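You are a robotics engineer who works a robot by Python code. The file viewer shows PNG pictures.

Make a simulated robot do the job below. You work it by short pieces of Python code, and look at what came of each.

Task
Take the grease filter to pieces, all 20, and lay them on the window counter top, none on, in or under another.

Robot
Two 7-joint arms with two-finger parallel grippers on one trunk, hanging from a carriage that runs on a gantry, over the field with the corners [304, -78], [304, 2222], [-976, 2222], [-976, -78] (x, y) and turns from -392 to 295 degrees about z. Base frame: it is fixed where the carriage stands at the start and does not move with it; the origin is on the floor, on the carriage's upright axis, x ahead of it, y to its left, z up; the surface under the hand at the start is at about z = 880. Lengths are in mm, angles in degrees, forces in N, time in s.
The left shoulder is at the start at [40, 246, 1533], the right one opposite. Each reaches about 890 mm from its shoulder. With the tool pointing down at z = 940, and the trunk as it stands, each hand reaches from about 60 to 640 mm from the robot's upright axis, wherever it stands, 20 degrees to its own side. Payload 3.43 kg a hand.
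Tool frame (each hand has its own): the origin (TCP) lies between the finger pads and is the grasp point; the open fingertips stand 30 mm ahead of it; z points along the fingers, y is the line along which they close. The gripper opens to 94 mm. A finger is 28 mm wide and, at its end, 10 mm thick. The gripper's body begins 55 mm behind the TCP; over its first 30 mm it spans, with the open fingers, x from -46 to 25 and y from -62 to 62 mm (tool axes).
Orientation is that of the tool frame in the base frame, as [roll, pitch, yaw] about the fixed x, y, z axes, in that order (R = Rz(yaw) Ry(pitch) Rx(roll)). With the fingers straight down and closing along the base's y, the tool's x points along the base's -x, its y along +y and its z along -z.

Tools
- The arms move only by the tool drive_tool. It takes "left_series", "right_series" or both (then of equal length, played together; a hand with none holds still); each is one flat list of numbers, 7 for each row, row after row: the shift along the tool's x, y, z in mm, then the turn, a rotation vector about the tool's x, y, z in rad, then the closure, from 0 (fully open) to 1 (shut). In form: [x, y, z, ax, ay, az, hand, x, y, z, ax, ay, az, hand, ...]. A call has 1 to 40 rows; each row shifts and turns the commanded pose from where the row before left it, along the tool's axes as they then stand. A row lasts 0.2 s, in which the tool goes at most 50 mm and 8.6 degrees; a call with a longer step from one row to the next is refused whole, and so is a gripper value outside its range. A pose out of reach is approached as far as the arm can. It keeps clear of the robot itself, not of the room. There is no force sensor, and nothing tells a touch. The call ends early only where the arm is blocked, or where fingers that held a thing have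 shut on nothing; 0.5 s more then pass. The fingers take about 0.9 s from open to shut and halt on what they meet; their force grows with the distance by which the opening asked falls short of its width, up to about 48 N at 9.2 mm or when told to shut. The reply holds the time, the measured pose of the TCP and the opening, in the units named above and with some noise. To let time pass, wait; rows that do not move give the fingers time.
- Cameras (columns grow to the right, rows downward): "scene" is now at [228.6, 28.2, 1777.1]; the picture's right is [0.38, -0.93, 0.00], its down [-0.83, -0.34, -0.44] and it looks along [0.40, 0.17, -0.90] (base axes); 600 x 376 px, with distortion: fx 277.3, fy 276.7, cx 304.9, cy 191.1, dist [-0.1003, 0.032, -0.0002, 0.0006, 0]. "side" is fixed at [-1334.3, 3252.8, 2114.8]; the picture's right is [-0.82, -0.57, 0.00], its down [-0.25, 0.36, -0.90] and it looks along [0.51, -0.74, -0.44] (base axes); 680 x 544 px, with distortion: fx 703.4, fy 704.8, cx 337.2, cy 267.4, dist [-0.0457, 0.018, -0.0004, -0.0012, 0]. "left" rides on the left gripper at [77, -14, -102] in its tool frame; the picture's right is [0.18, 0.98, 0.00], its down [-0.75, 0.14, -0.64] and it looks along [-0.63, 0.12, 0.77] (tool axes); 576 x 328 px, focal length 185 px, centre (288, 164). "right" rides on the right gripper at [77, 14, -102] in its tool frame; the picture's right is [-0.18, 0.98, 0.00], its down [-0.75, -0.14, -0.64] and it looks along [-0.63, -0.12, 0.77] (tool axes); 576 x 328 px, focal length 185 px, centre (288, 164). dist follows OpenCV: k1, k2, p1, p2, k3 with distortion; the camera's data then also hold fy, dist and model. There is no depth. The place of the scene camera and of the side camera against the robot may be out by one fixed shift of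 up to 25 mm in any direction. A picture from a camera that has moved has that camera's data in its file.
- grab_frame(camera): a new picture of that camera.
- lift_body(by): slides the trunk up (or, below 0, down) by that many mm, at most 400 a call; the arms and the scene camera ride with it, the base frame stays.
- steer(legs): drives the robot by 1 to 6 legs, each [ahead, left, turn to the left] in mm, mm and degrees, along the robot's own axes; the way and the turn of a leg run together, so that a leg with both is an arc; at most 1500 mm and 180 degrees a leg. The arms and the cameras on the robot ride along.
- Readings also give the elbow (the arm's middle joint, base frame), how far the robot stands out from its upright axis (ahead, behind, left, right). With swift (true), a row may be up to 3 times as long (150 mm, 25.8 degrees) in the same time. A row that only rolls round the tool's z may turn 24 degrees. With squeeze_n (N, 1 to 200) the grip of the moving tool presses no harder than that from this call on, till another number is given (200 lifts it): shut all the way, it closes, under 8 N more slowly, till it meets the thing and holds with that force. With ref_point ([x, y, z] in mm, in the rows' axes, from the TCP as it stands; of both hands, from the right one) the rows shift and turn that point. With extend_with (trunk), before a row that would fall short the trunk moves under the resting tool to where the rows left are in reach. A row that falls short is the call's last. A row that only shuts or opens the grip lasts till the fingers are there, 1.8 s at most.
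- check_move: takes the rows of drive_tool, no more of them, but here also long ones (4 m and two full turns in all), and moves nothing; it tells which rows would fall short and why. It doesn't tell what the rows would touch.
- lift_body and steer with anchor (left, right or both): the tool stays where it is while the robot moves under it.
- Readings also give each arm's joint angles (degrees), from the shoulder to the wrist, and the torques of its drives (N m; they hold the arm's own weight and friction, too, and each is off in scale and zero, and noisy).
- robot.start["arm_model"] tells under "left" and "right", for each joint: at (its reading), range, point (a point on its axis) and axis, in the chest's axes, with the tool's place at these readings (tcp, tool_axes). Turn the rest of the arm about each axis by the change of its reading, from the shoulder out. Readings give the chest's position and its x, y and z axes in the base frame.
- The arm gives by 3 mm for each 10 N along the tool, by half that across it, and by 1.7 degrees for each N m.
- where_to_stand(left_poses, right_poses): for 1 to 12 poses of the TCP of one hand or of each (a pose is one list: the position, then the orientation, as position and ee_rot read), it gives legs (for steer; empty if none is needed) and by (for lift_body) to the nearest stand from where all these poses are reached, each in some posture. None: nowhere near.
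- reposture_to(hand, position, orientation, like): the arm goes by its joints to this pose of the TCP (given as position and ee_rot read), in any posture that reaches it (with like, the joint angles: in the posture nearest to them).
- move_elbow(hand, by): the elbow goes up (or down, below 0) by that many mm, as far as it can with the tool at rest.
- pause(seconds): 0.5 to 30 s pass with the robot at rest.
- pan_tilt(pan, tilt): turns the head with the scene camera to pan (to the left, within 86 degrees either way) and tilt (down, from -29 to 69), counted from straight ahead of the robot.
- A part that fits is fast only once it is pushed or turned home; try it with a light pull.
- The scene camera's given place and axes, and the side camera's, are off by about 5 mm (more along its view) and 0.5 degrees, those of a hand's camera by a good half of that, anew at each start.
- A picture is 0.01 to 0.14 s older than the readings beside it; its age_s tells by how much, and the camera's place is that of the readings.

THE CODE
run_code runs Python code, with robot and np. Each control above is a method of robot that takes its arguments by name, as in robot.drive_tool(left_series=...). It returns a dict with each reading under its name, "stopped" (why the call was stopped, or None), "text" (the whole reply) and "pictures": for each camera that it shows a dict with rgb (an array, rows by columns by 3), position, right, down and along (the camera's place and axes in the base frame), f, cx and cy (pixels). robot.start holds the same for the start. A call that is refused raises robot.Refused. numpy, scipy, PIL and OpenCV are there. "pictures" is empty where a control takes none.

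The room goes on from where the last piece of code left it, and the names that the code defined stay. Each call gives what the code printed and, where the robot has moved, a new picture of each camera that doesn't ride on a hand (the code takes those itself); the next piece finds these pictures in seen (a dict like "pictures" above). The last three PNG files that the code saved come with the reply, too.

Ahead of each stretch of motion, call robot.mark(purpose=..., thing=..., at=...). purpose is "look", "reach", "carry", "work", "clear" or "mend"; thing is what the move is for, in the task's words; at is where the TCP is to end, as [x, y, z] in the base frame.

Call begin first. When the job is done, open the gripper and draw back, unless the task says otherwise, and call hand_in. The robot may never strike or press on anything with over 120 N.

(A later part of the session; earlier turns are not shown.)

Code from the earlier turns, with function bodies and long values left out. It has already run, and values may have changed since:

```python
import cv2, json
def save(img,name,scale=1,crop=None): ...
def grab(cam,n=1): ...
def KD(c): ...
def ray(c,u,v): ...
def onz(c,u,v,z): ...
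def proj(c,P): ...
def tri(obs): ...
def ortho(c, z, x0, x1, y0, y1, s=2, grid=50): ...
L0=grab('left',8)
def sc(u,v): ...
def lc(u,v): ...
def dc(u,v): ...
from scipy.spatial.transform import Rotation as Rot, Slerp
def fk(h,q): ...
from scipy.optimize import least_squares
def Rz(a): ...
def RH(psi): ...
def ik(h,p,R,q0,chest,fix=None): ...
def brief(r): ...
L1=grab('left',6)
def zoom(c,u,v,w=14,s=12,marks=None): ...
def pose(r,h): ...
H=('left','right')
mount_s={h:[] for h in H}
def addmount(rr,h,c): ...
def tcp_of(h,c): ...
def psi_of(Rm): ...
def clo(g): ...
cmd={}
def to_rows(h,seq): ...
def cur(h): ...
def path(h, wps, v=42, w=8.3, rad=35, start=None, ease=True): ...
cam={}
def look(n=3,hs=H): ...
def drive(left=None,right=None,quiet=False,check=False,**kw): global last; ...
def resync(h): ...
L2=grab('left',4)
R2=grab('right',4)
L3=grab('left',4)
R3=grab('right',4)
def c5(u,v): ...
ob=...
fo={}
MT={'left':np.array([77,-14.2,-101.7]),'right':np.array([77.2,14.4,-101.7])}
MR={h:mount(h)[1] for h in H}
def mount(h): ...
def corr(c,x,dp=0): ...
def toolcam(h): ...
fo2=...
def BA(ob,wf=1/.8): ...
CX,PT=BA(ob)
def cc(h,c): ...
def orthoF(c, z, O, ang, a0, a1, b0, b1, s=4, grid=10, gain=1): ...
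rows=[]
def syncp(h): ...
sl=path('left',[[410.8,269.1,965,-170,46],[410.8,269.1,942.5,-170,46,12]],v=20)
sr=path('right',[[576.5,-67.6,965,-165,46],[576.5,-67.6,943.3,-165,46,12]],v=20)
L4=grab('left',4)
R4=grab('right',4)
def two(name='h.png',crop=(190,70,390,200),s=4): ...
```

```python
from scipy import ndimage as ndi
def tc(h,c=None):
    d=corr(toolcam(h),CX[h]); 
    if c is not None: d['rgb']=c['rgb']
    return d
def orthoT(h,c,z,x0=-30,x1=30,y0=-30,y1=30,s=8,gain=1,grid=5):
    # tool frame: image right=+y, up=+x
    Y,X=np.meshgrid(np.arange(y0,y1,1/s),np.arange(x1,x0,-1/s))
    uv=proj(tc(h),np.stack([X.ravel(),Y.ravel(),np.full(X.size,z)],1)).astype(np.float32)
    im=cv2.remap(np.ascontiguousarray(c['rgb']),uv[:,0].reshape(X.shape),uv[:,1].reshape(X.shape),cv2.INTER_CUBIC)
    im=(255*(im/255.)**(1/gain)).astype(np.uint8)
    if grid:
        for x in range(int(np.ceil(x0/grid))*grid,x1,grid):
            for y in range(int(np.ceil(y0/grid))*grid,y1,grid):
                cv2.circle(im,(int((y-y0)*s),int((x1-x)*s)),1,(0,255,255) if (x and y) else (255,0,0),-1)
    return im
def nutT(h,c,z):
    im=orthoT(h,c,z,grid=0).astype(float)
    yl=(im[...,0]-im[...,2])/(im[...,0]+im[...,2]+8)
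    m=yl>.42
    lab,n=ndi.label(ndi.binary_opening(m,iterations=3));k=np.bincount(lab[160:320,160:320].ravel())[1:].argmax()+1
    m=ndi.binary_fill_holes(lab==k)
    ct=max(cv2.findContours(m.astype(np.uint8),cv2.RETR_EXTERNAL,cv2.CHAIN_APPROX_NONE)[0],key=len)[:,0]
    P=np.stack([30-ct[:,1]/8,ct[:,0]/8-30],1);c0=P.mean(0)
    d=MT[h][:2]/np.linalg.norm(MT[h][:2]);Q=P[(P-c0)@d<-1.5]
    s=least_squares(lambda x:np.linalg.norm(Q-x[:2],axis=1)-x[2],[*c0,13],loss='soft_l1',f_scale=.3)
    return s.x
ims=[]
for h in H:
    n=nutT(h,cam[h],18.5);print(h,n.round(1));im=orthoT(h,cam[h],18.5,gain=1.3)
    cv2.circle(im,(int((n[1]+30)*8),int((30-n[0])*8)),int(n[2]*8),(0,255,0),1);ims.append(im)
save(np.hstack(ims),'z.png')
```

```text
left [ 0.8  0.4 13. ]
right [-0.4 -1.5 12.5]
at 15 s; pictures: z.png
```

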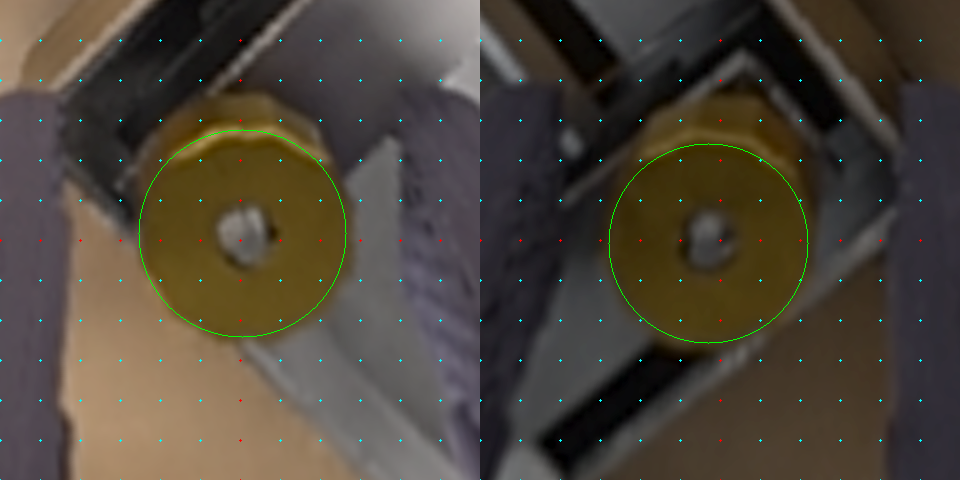

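```python
def off(h,dx=0,dy=0,dz=0,g=None,dpsi=0):
    s=cur(h);s[:3]+=cmd[h]['R']@np.array([dx,dy,0]);s[2]+=dz;s[3]+=dpsi
    if g is not None:s[4]=g
    return s
def setg(s,g): s=np.array(s,float);s[4]=g;return s
a=off('left',.6,.4,-.5,36);b=off('right',0,-1.4,-.5,36)
drive([a,setg(a,0)],[b,setg(b,0)])
look();two()
for h in H: print(h,nutT(h,cam[h],18).round(1))
pa,pb=cur('left'),cur('right');c0=(pa[:2]+pb[:2])/2;c1=np.array([480,130.])
sl=[];sr=[]
for t in np.linspace(0,1,15)[1:]:
    u=.5-.5*np.cos(np.pi*t);M=Rz(-55*u)[:2,:2];c=c0+(c1-c0)*u
    sl.append(np.r_[c+M@(pa[:2]-c0),pa[2]+.7*u,pa[3:]]);sr.append(np.r_[c+M@(pb[:2]-c0),pb[2]+.7*u,pb[3:]])
print(sl[-1],sr[-1],drive(sl,sr,check=True))
```

```text
left tcp [410.9 269.7 943.8] psi -170.0 err [-0.6  0.9  1.8] [ 0.   0.1 -0.2] gap 25.0 q [-10, 6, -15, 96, -34, -85, -120] tq [6.42, -0.78, 0.23, 4.89, 0.24, 0.17, -0.04]
  right tcp [575.9 -68.8 945.3] psi -165.0 err [-0.2 -2.5  2.5] [0.1 0.  0.1] gap 25.1 q [17, -10, -3, 64, 45, -78, 126] tq [13.9, -3.27, -2.19, 6.62, 0.01, 0.01, -0.12]
left [-1.5  1.4 10.7]
right [-2.  -1.5 10.5]
[ 570.00419826  293.53855543  942.7        -170.            0.        ] [ 389.99580174  -33.53855543  943.5        -165.            0.        ] every row is in reach
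at 16 s; pictures: scene, side, h.png
```

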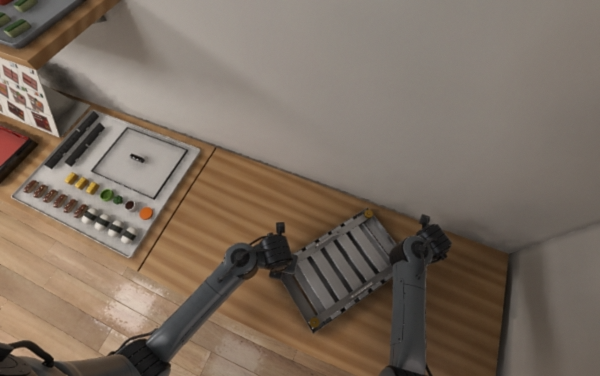

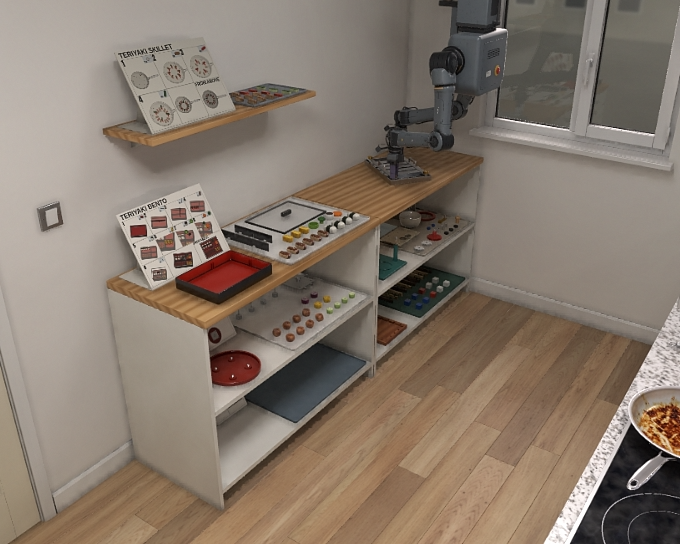

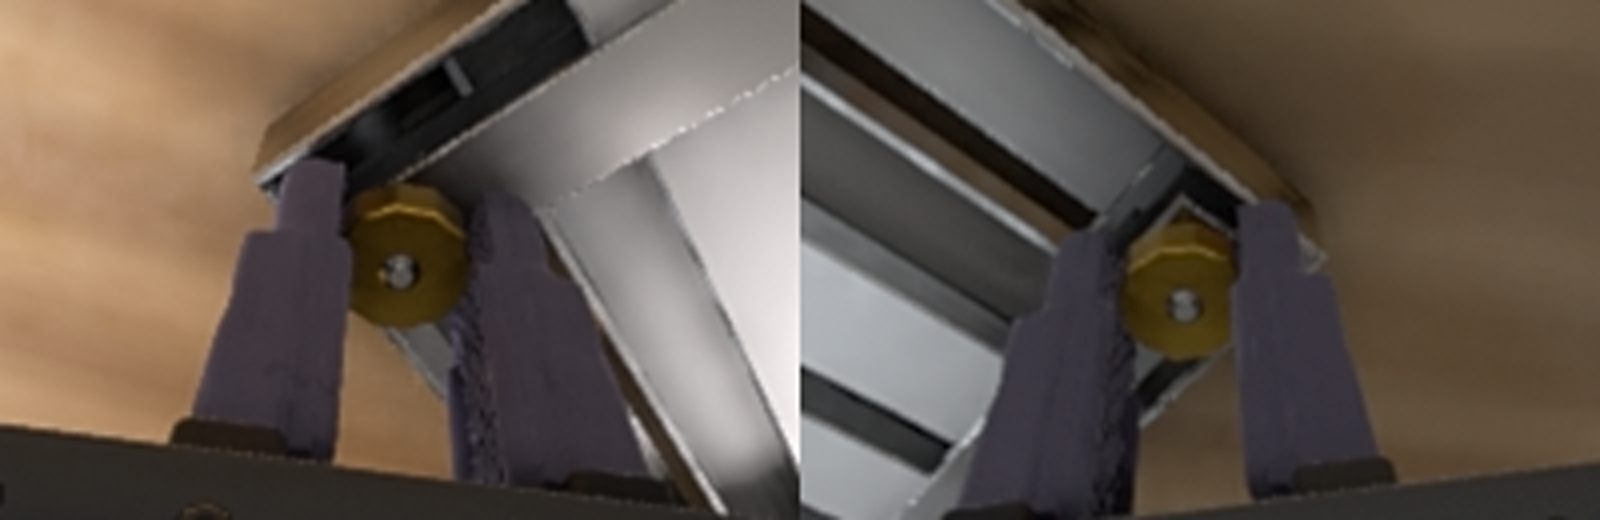

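```python
robot.mark(purpose='carry',thing='grease filter (away from the wall)',at=[570,294,943])
drive(sl,sr)
look();two()
S4=grab('scene',4);save(ortho(S4,908,200,780,-450,750,1.1),'o.png')
def turn(h,d,dz=0,g=None,start=None,w=23.5):
    s=cur(h) if start is None else np.array(start,float)
    n=int(np.ceil(abs(d)/w+1));wt=np.ones(n);wt[0]=wt[-1]=.5;u=np.cumsum(wt)/wt.sum()
    return [np.r_[s[0],s[1],s[2]+dz*t,s[3]+d*t,s[4] if g is None else g] for t in u]
for d in (330,360,390):
    print(d,drive(turn('left',d),turn('right',d),check=True))
```

```text
left tcp [567.5 295.9 945.2] psi -170.0 err [-2.6  2.3  2.5] [ 0.1  0.3 -0.3] gap 25.0 q [16, 2, -10, 68, -33, -82, -129] tq [20.46, -3.66, 0.07, 6.73, 0.12, 1.37, 0.08]
  right tcp [391.5 -35.9 944.8] psi -165.0 err [ 1.5 -2.4  1.3] [-0.1 -0.3  0.1] gap 25.3 q [-13, -3, -21, 97, 60, -82, 126] tq [2.25, -6.56, -2.84, 6.78, -0.01, -1.51, -0.28]
330 every row is in reach
360 every row is in reach
390 left hand would fall short: row 17, 18 (row 17: the arm would meet the robot's body; short by 0.0 mm and 4.0 degrees; another posture of the arm reaches the last pose; with extend_with the robot looks for a place from which the rows are in reach)
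at 19 s; pictures: scene, side, h.png, o.png
```

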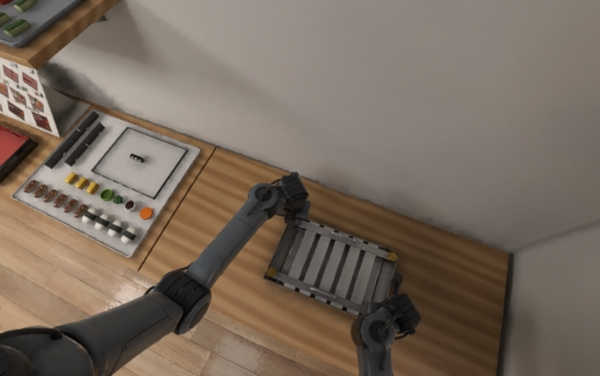

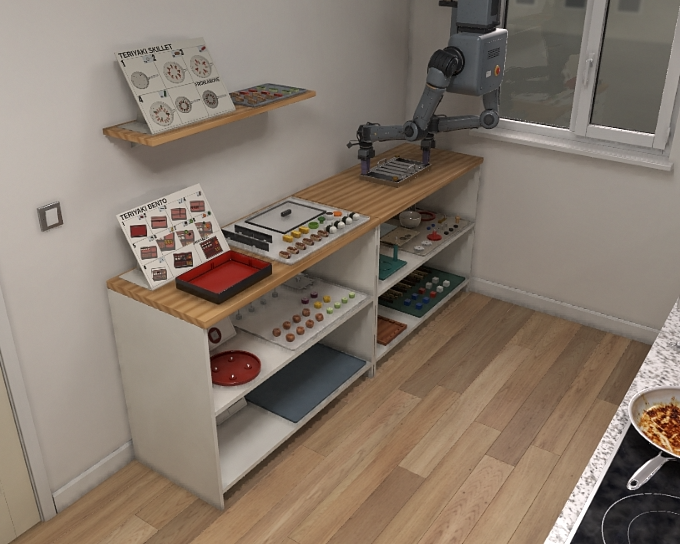

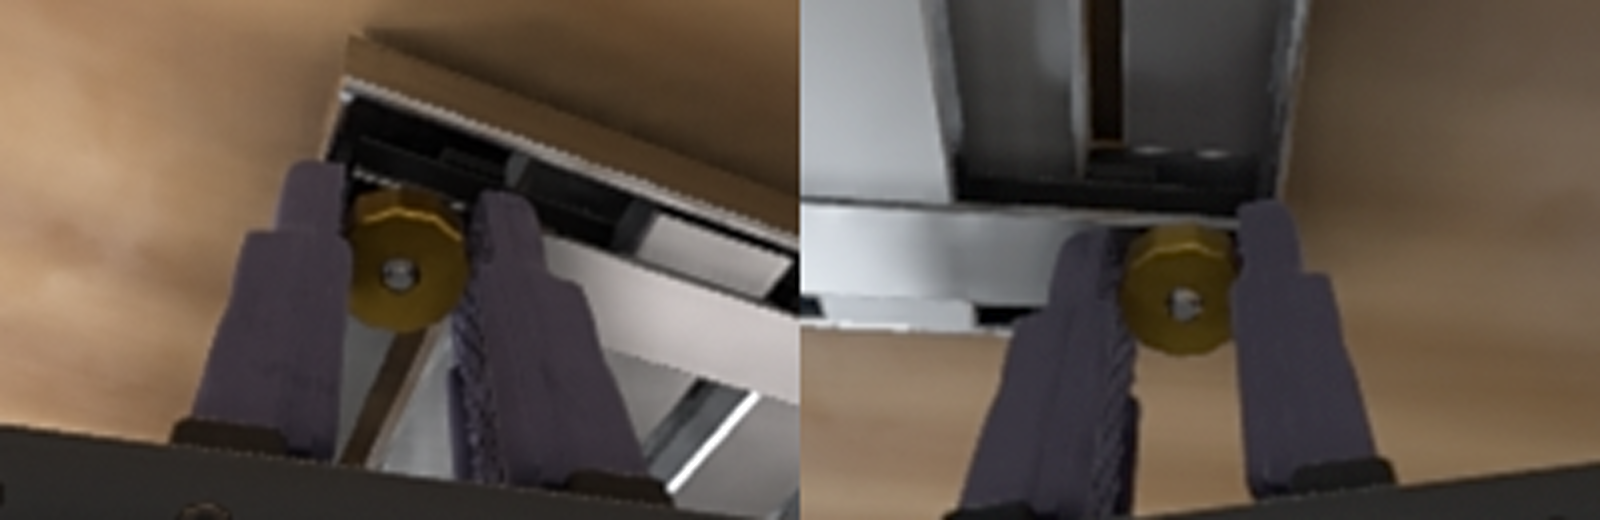

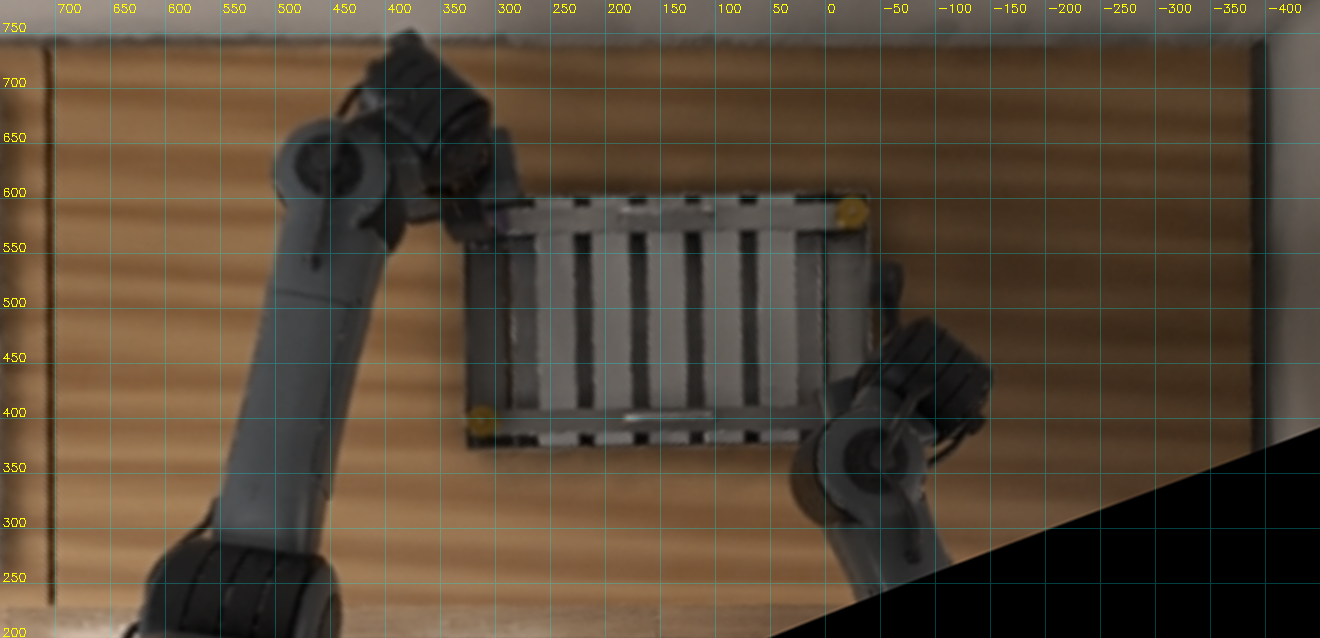

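```python
robot.mark(purpose='work',thing='grease filter thumb nuts (diagonal pair)',at=[570,294,945])
before={h:cam[h] for h in H}
drive(turn('left',360,1.2),turn('right',360,1.2))
look();two()
save(np.hstack([orthoT(h,c[h],18.5,gain=1.3,s=6) for h in H for c in (before,cam)]),'z.png')
```

```text
left tcp [569.4 296.2 945.9] psi 190.0 err [-0.6  2.6  2. ] [0.1 0.1 0.2] gap 25.0 q [16, -10, -8, 65, 43, -79, 158] tq [19.04, -4.59, -2.51, 6.2, -0.35, 0.35, 0.02]
  right tcp [388.9 -33.1 946.9] psi 195.0 err [-1.1  0.5  2.2] [0.1 0.2 0.2] gap 25.3 q [-6, 12, -14, 95, -72, -79, -108] tq [7.6, 2.07, 2.85, 7.2, -0.01, -0.79, -0.15]
at 22 s; pictures: scene, side, h.png, z.png
```

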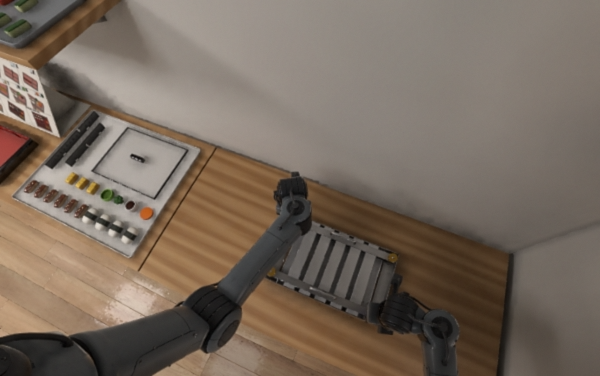

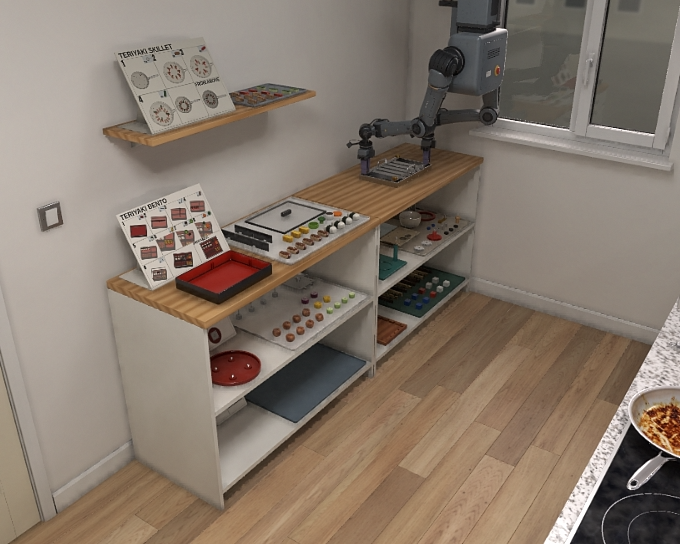

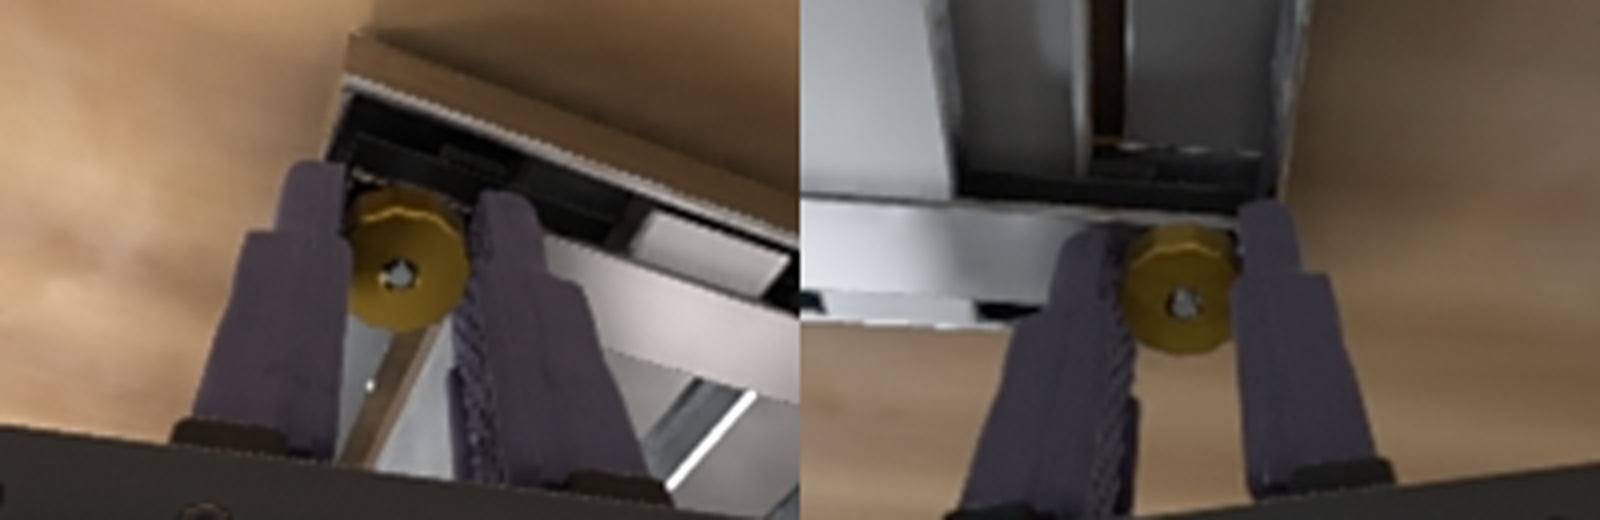

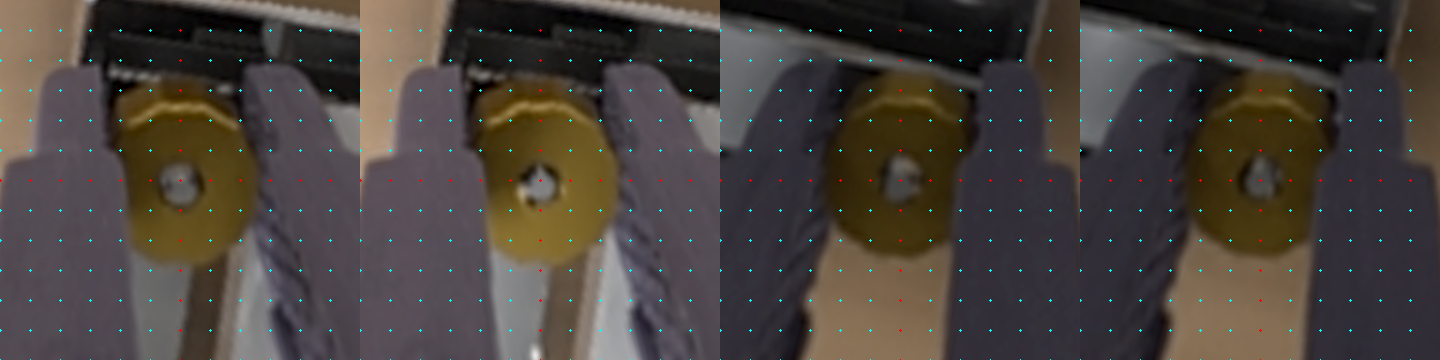

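```python
def rise(h,c0,c1):
    # motion of the filter against the hand between two pictures of like yaw
    g0=cv2.cvtColor(c0['rgb'],cv2.COLOR_RGB2GRAY);g1=cv2.cvtColor(c1['rgb'],cv2.COLOR_RGB2GRAY)
    def hp(g):
        g=np.log(g.astype(np.float32)+12);g=cv2.GaussianBlur(g,(0,0),.8)-cv2.GaussianBlur(g,(0,0),4)
        return np.clip(128+g*150,0,255).astype(np.uint8)
    m=np.zeros_like(g0);m[5:170,5:-5]=255
    if h=='left': cv2.fillPoly(m,[np.array([[250,100],[335,108],[375,200],[210,190]])],0)
    else: cv2.fillPoly(m,[np.array([[245,118],[325,110],[362,190],[205,200]])],0)
    p0=cv2.goodFeaturesToTrack(hp(g0),120,.04,5,mask=m,blockSize=5)
    p1,st,_=cv2.calcOpticalFlowPyrLK(hp(g0),hp(g1),p0,None,winSize=(13,13),maxLevel=1)
    p0=p0[st[:,0]==1,0];p1=p1[st[:,0]==1,0];T=tc(h);zz=cmd[h]['p'][2]+2-905
    P=np.array([onz(T,u,v,zz) for u,v in p0])
    s=least_squares(lambda x:(proj(T,P@Rz(x[1]).T+[0,0,x[0]])-p1).ravel(),[0,0],loss='soft_l1',f_scale=.15)
    return s.x.round(2),len(P),np.median(np.abs(s.fun)).round(2)
for h in H: print(h,'stroke',rise(h,before[h],cam[h]))
b2={h:cam[h] for h in H}
drive([off('left',dz=2.5)],[off('right',dz=2.5)])
look();two()
for h in H: print(h,'pull',rise(h,b2[h],cam[h]))
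```

```text
left stroke (array([1.29, 0.15]), 20, np.float64(0.17))
right stroke (array([1.34, 0.34]), 34, np.float64(0.16))
  left tcp [569.3 296.1 946. ] psi 190.0 err [-0.7  2.6 -0.4] [0.1 0.2 0.1] gap 25.0 q [16, -10, -8, 65, 43, -79, 158] tq [21.21, -5.46, -2.83, 7.21, -0.22, 0.13, 0.03]
  right tcp [388.8 -33.  946.9] psi 195.0 err [-1.2  0.5 -0.3] [0.2 0.2 0.3] gap 25.3 q [-7, 12, -13, 96, -70, -80, -110] tq [8.06, 3.34, 2.61, 8.78, 0.11, -0.82, -0.1]
left pull (array([-0.07,  1.25]), 19, np.float64(0.12))
right pull (array([0.44, 0.9 ]), 35, np.float64(0.16))
at 23 s; pictures: scene, side, h.png
```

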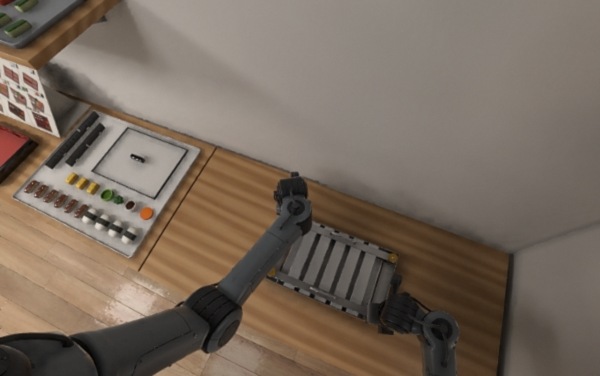

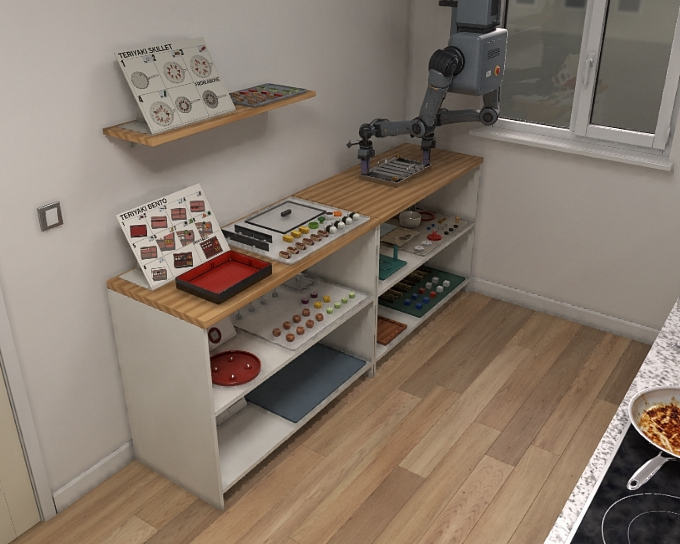

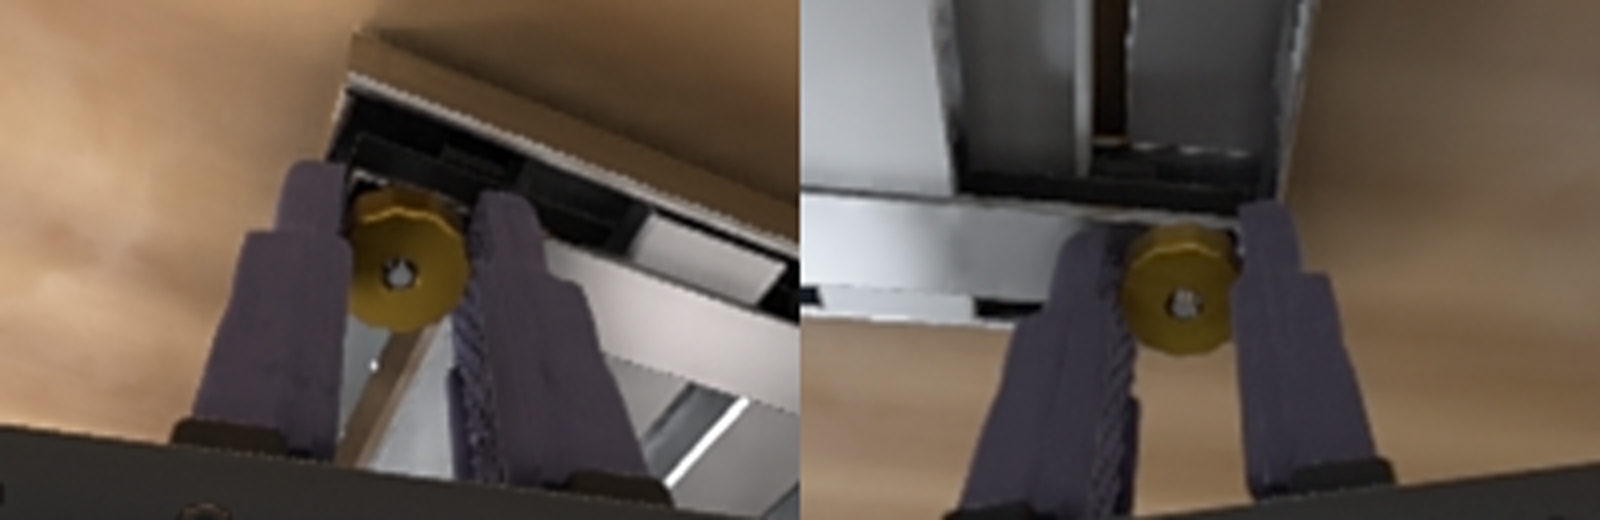

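```python
def rewind(hs=H,dz=-2.5,d=-360):
    s={h:[off(h,g=37)]+turn(h,d,dz,g=37) for h in hs}
    for h in hs: s[h].append(s[h][-1])
    drive(**s);look()
rewind()
for h in H: print(h,nutT(h,cam[h],18.5).round(1))
two()
save(np.hstack([orthoT(h,cam[h],18.5,gain=1.3,s=8) for h in H]),'z.png')
```

```text
left tcp [571.8 293.6 944.3] psi -170.0 err [1.8 0.1 0.4] [-0.  -0.4  0. ] gap 37.1 q [43, 19, -62, 56, -66, -39, -63] tq [20.45, -0.38, 4.13, 3.97, -1.02, 0.27, -0.09]
  right tcp [391.3 -34.7 945.5] psi -165.0 err [ 1.3 -1.1  0.8] [ 0.1 -0.1 -0.1] gap 37.1 q [-12, -7, -18, 96, 71, -79, 112] tq [5.03, -4.41, -1.29, 5.88, 0.06, 0.07, -0.08]
left [-20.1  -4.8  11.5]
right [-7.3  4.  12.6]
at 29 s; pictures: scene, side, h.png, z.png
```

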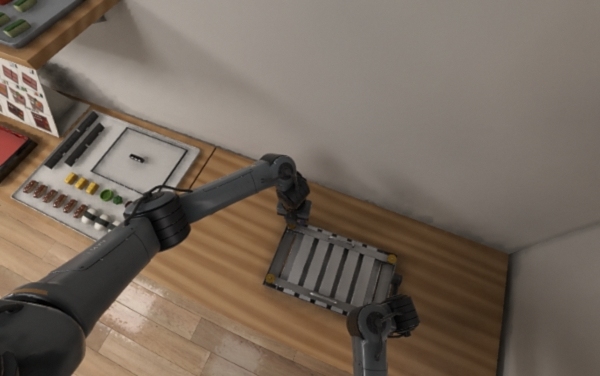

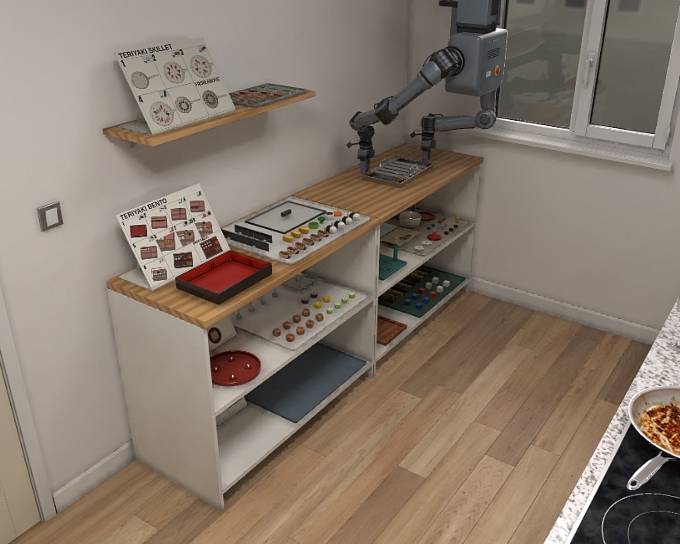

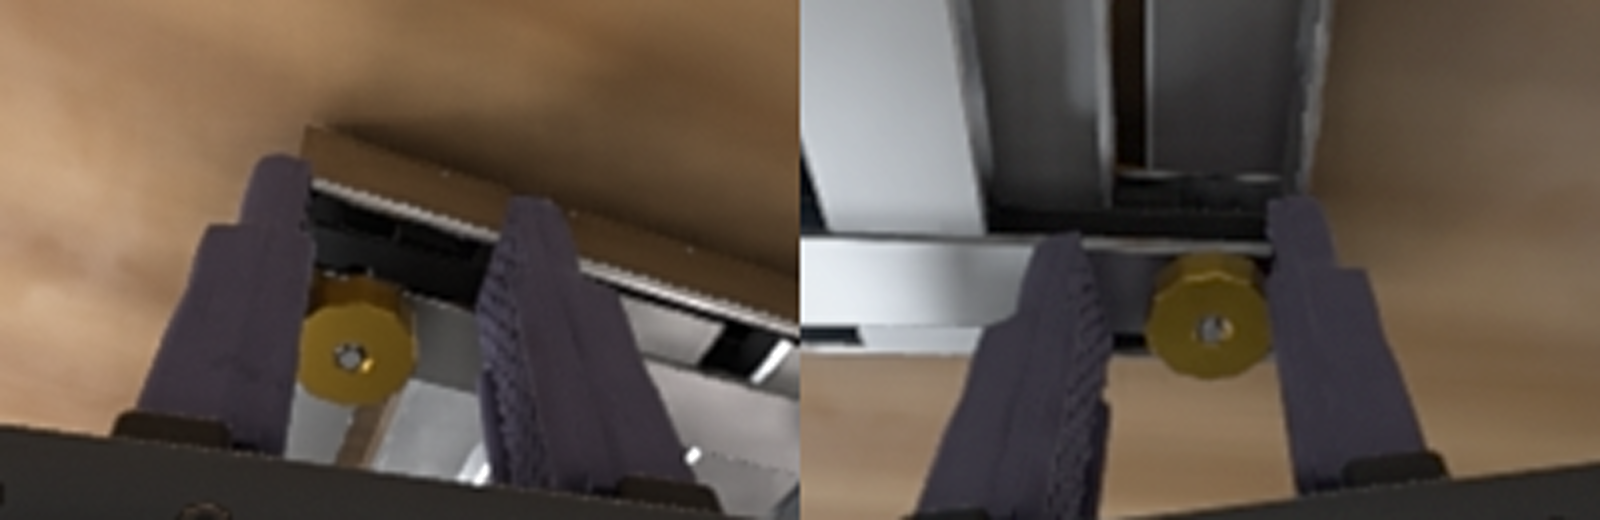

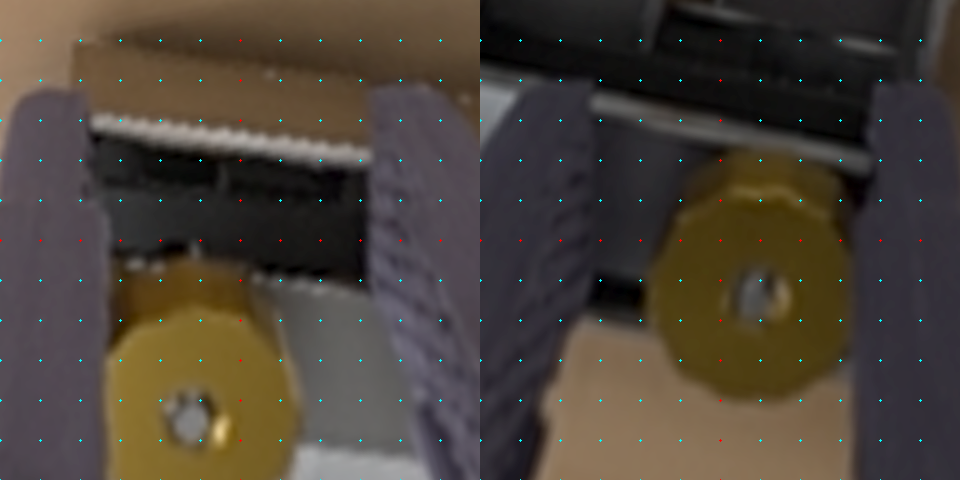

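```python
a=off('left',-22.5,-6.3,0,46,dpsi=-90);b=off('right',-7,4.8,0,46)
robot.mark(purpose='mend',thing='grease filter thumb nuts (diagonal pair)',at=a[:3].tolist())
m=off('left',-22.5,-6.3,0,56,dpsi=-20)
sl=path('left',[m,a],v=12);sr=path('right',[b],v=8)
drive(sl+[sl[-1]],sr);look()
for h in H: print(h,nutT(h,cam[h],18.5).round(1))
two()
save(np.hstack([orthoT(h,cam[h],18.5,gain=1.3,s=8) for h in H]),'z.png')
```

```text
left tcp [545.9 294.2 943.9] psi -260.0 err [-0.9 -1.6 -0. ] [ 0.1 -0.2  0.2] gap 47.2 q [52, 24, -87, 66, -62, -25, -136] tq [24.88, 0.55, 6.63, 2.56, 0.06, -0.05, 0.01]
  right tcp [384.8 -39.9 946.9] psi -165.0 err [0.3 0.1 2.2] [ 0.1 -0.3 -0.2] gap 46.1 q [-13, -7, -17, 97, 70, -79, 111] tq [5.36, -3.77, -1.75, 6.07, 0.09, -0.14, -0.16]
left [-1.5 -3.6 13.1]
right [-0.1  0.1 13. ]
at 32 s; pictures: scene, side, h.png, z.png
```

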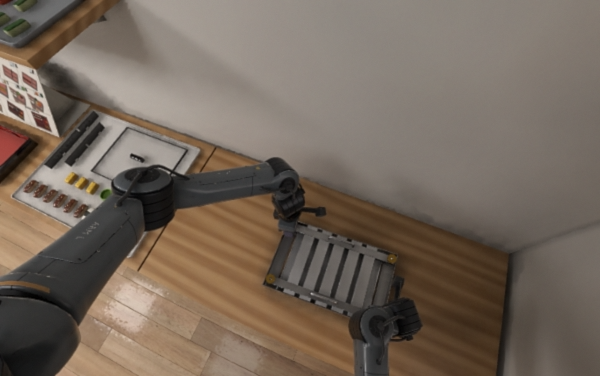

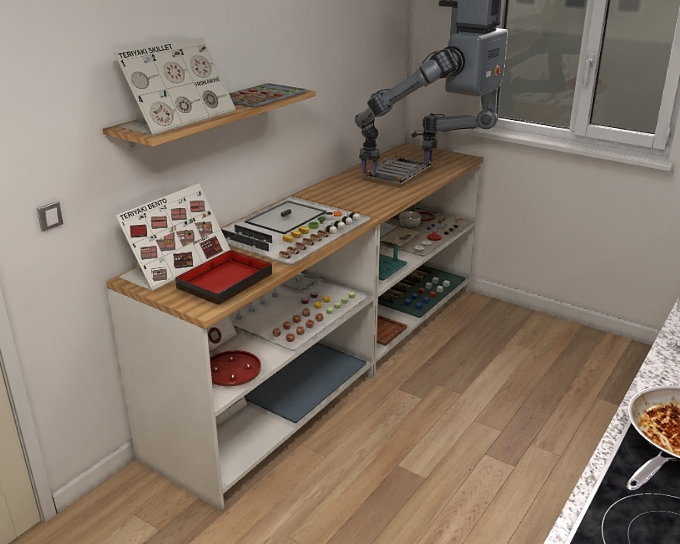

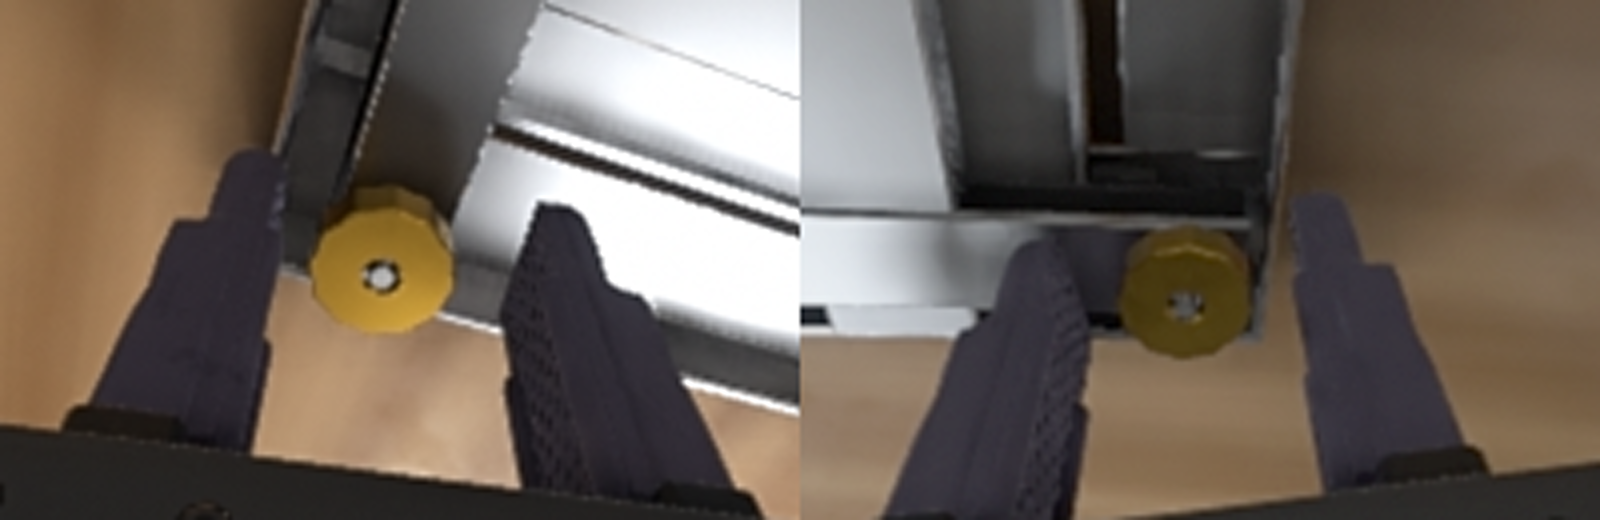

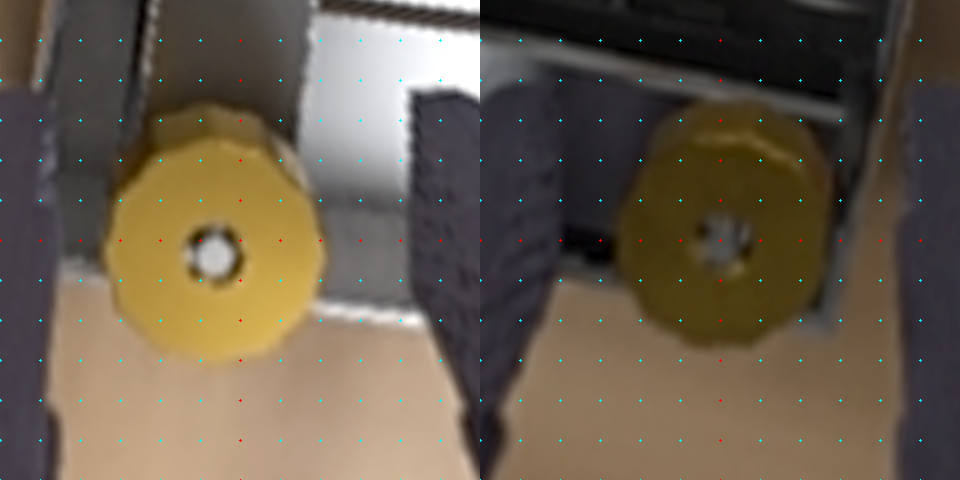

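```python
a=off('left',-.8,-3.4,.5,36,dpsi=8);b=off('right',0,0,-.3,36,dpsi=8)
robot.mark(purpose='work',thing='grease filter thumb nuts (diagonal pair)',at=a[:3].tolist())
a0,b0=setg(a,0),setg(b,0)
drive([a,a0]+turn('left',150,1,start=a0,w=17),[b,b0]+turn('right',150,1,start=b0,w=17))
look();two('h1.png')
sl=turn('left',150,2.2,w=17);sr=turn('right',150,2.2,w=17)
drive(sl+sl[-1:],sr)
look();two()
save(np.hstack([orthoT(h,cam[h],18.5,gain=1.3,s=8) for h in H]),'z.png')
```

```text
left tcp [546.4 297.6 944.1] psi -102.0 err [-3.6  0.4 -1.3] [  0.    0.3 -65.9] gap 0.0 q [40, 22, -62, 63, -68, -40, -57] tq [24.86, -0.56, 6.75, 5.08, 0.49, 0.03, -0.11]
  right tcp [383.7 -39.6 946.2] psi -7.0 err [-0.8  0.4  0.8] [  0.3   0.3 -65.8] gap 25.4 q [-17, 2, -19, 102, 29, -84, 63] tq [2.75, -1.0, 0.23, 7.37, 0.13, 0.19, -0.2]
t: 35.4
left_position: [546.2, 297.3, 944.1]
left_ee_rot: [-179.8, 0.3, 12.0]
left_finger_gap: 0.0
left_joint angles: [40.3, 22.1, -62.4, 62.6, -68.4, -40.4, -57.1]
left_joint torques: [24.86, -0.56, 6.75, 5.08, 0.49, 0.03, -0.11]
left_elbow: [337.2, 478.2, 1295.5]
right_position: [383.4, -40.6, 945.6]
right_ee_rot: [180.0, -0.3, 107.2]
right_finger_gap: 25.4
right_joint angles: [-17.3, 2.5, -18.7, 102.1, 28.8, -84.1, 62.8]
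right_joint torques: [2.75, -1.0, 0.23, 7.37, 0.13, 0.19, -0.2]
right_elbow: [41.7, -120.3, 1202.7]
left joints allow a turn about the tool's z of: [160.0, -360.0]
right joints allow a turn about the tool's z of: [100.0, -360.0]
trunk travel left (down, up): [-766.0, 15.0]
robot x, y, heading: [77.5, 126.7, 0.3]
stands out: [571.0, 100.0, 432.0, 312.0]
chest position: [76.0, 130.6, 1533.3]
chest axes: [[1.0, 0.002, -0.0002], [-0.002, 1.0, 0.0004], [0.0002, -0.0004, 1.0]]
head pan, tilt: [22.3, 64.2]
stopped in row 8 (left hand): the held thing left the tool; the commanded pose is now the measured one
Traceback (most recent call last):
  File "code22", line 5, in <module>
    drive([a,a0]+turn('left',150,1,start=a0,w=17),[b,b0]+turn('right',150,1,start=b0,w=17))
    ~~~~~^^^^^^^^^^^^^^^^^^^^^^^^^^^^^^^^^^^^^^^^^^^^^^^^^^^^^^^^^^^^^^^^^^^^^^^^^^^^^^^^^^
  File "code8", line 78, in drive
    print(r['text']); raise RuntimeError('stopped or off: '+str(r['stopped']))
                      ^^^^^^^^^^^^^^^^^^^^^^^^^^^^^^^^^^^^^^^^^^^^^^^^^^^^^^^^
RuntimeError: stopped or off: stopped in row 8 (left hand): the held thing left the tool; the commanded pose is now the measured one
at 35 s; pictures: scene, side
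```

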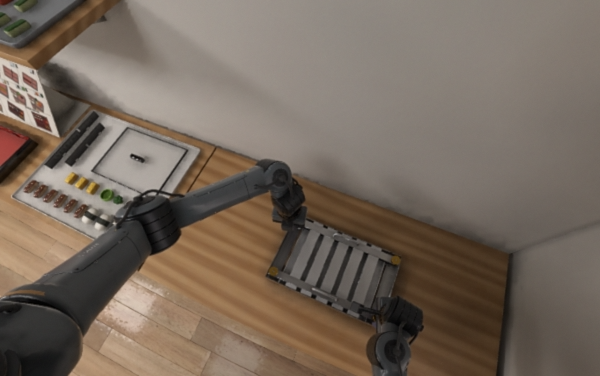

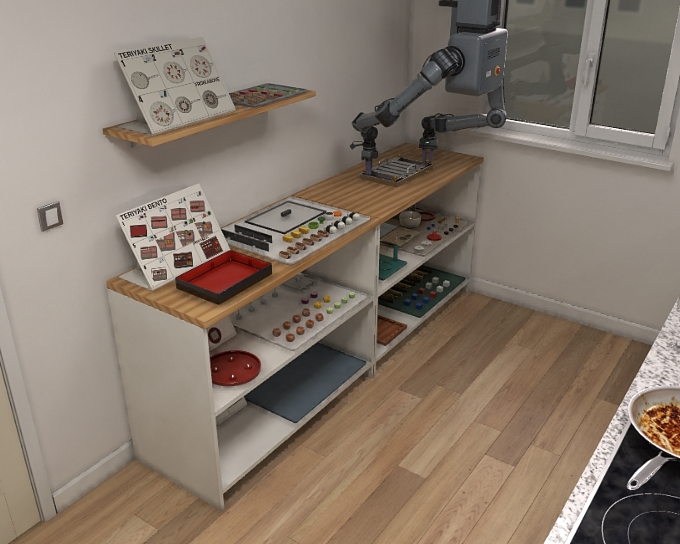

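```python
for h in H: resync(h);print(cmd[h])
look();two();save(cam['left']['rgb'],'l.png',2)
S5=grab('scene',4);save(ortho(S5,908,300,680,-120,400,2),'o.png')
```

```text
{'p': array([546.37533205, 297.63911553, 944.11629477]), 'R': array([[ 0.97771371,  0.20990174, -0.00414274],
       [ 0.2099141 , -0.97771579,  0.00281284],
       [-0.00346001, -0.00361977, -0.99998746]]), 'psi': np.float64(-167.8826077716798), 'g': 0.0}
{'p': array([383.68237099, -39.63503134, 946.1811175 ]), 'R': array([[-2.96140343e-01,  9.55143639e-01, -1.23495673e-03],
       [ 9.55121570e-01,  2.96141953e-01,  6.53685332e-03],
       [ 6.60935637e-03,  7.56292176e-04, -9.99977872e-01]]), 'psi': np.float64(-72.77368203577677), 'g': 0.0}
at 35 s; pictures: h.png, l.png, o.png
```

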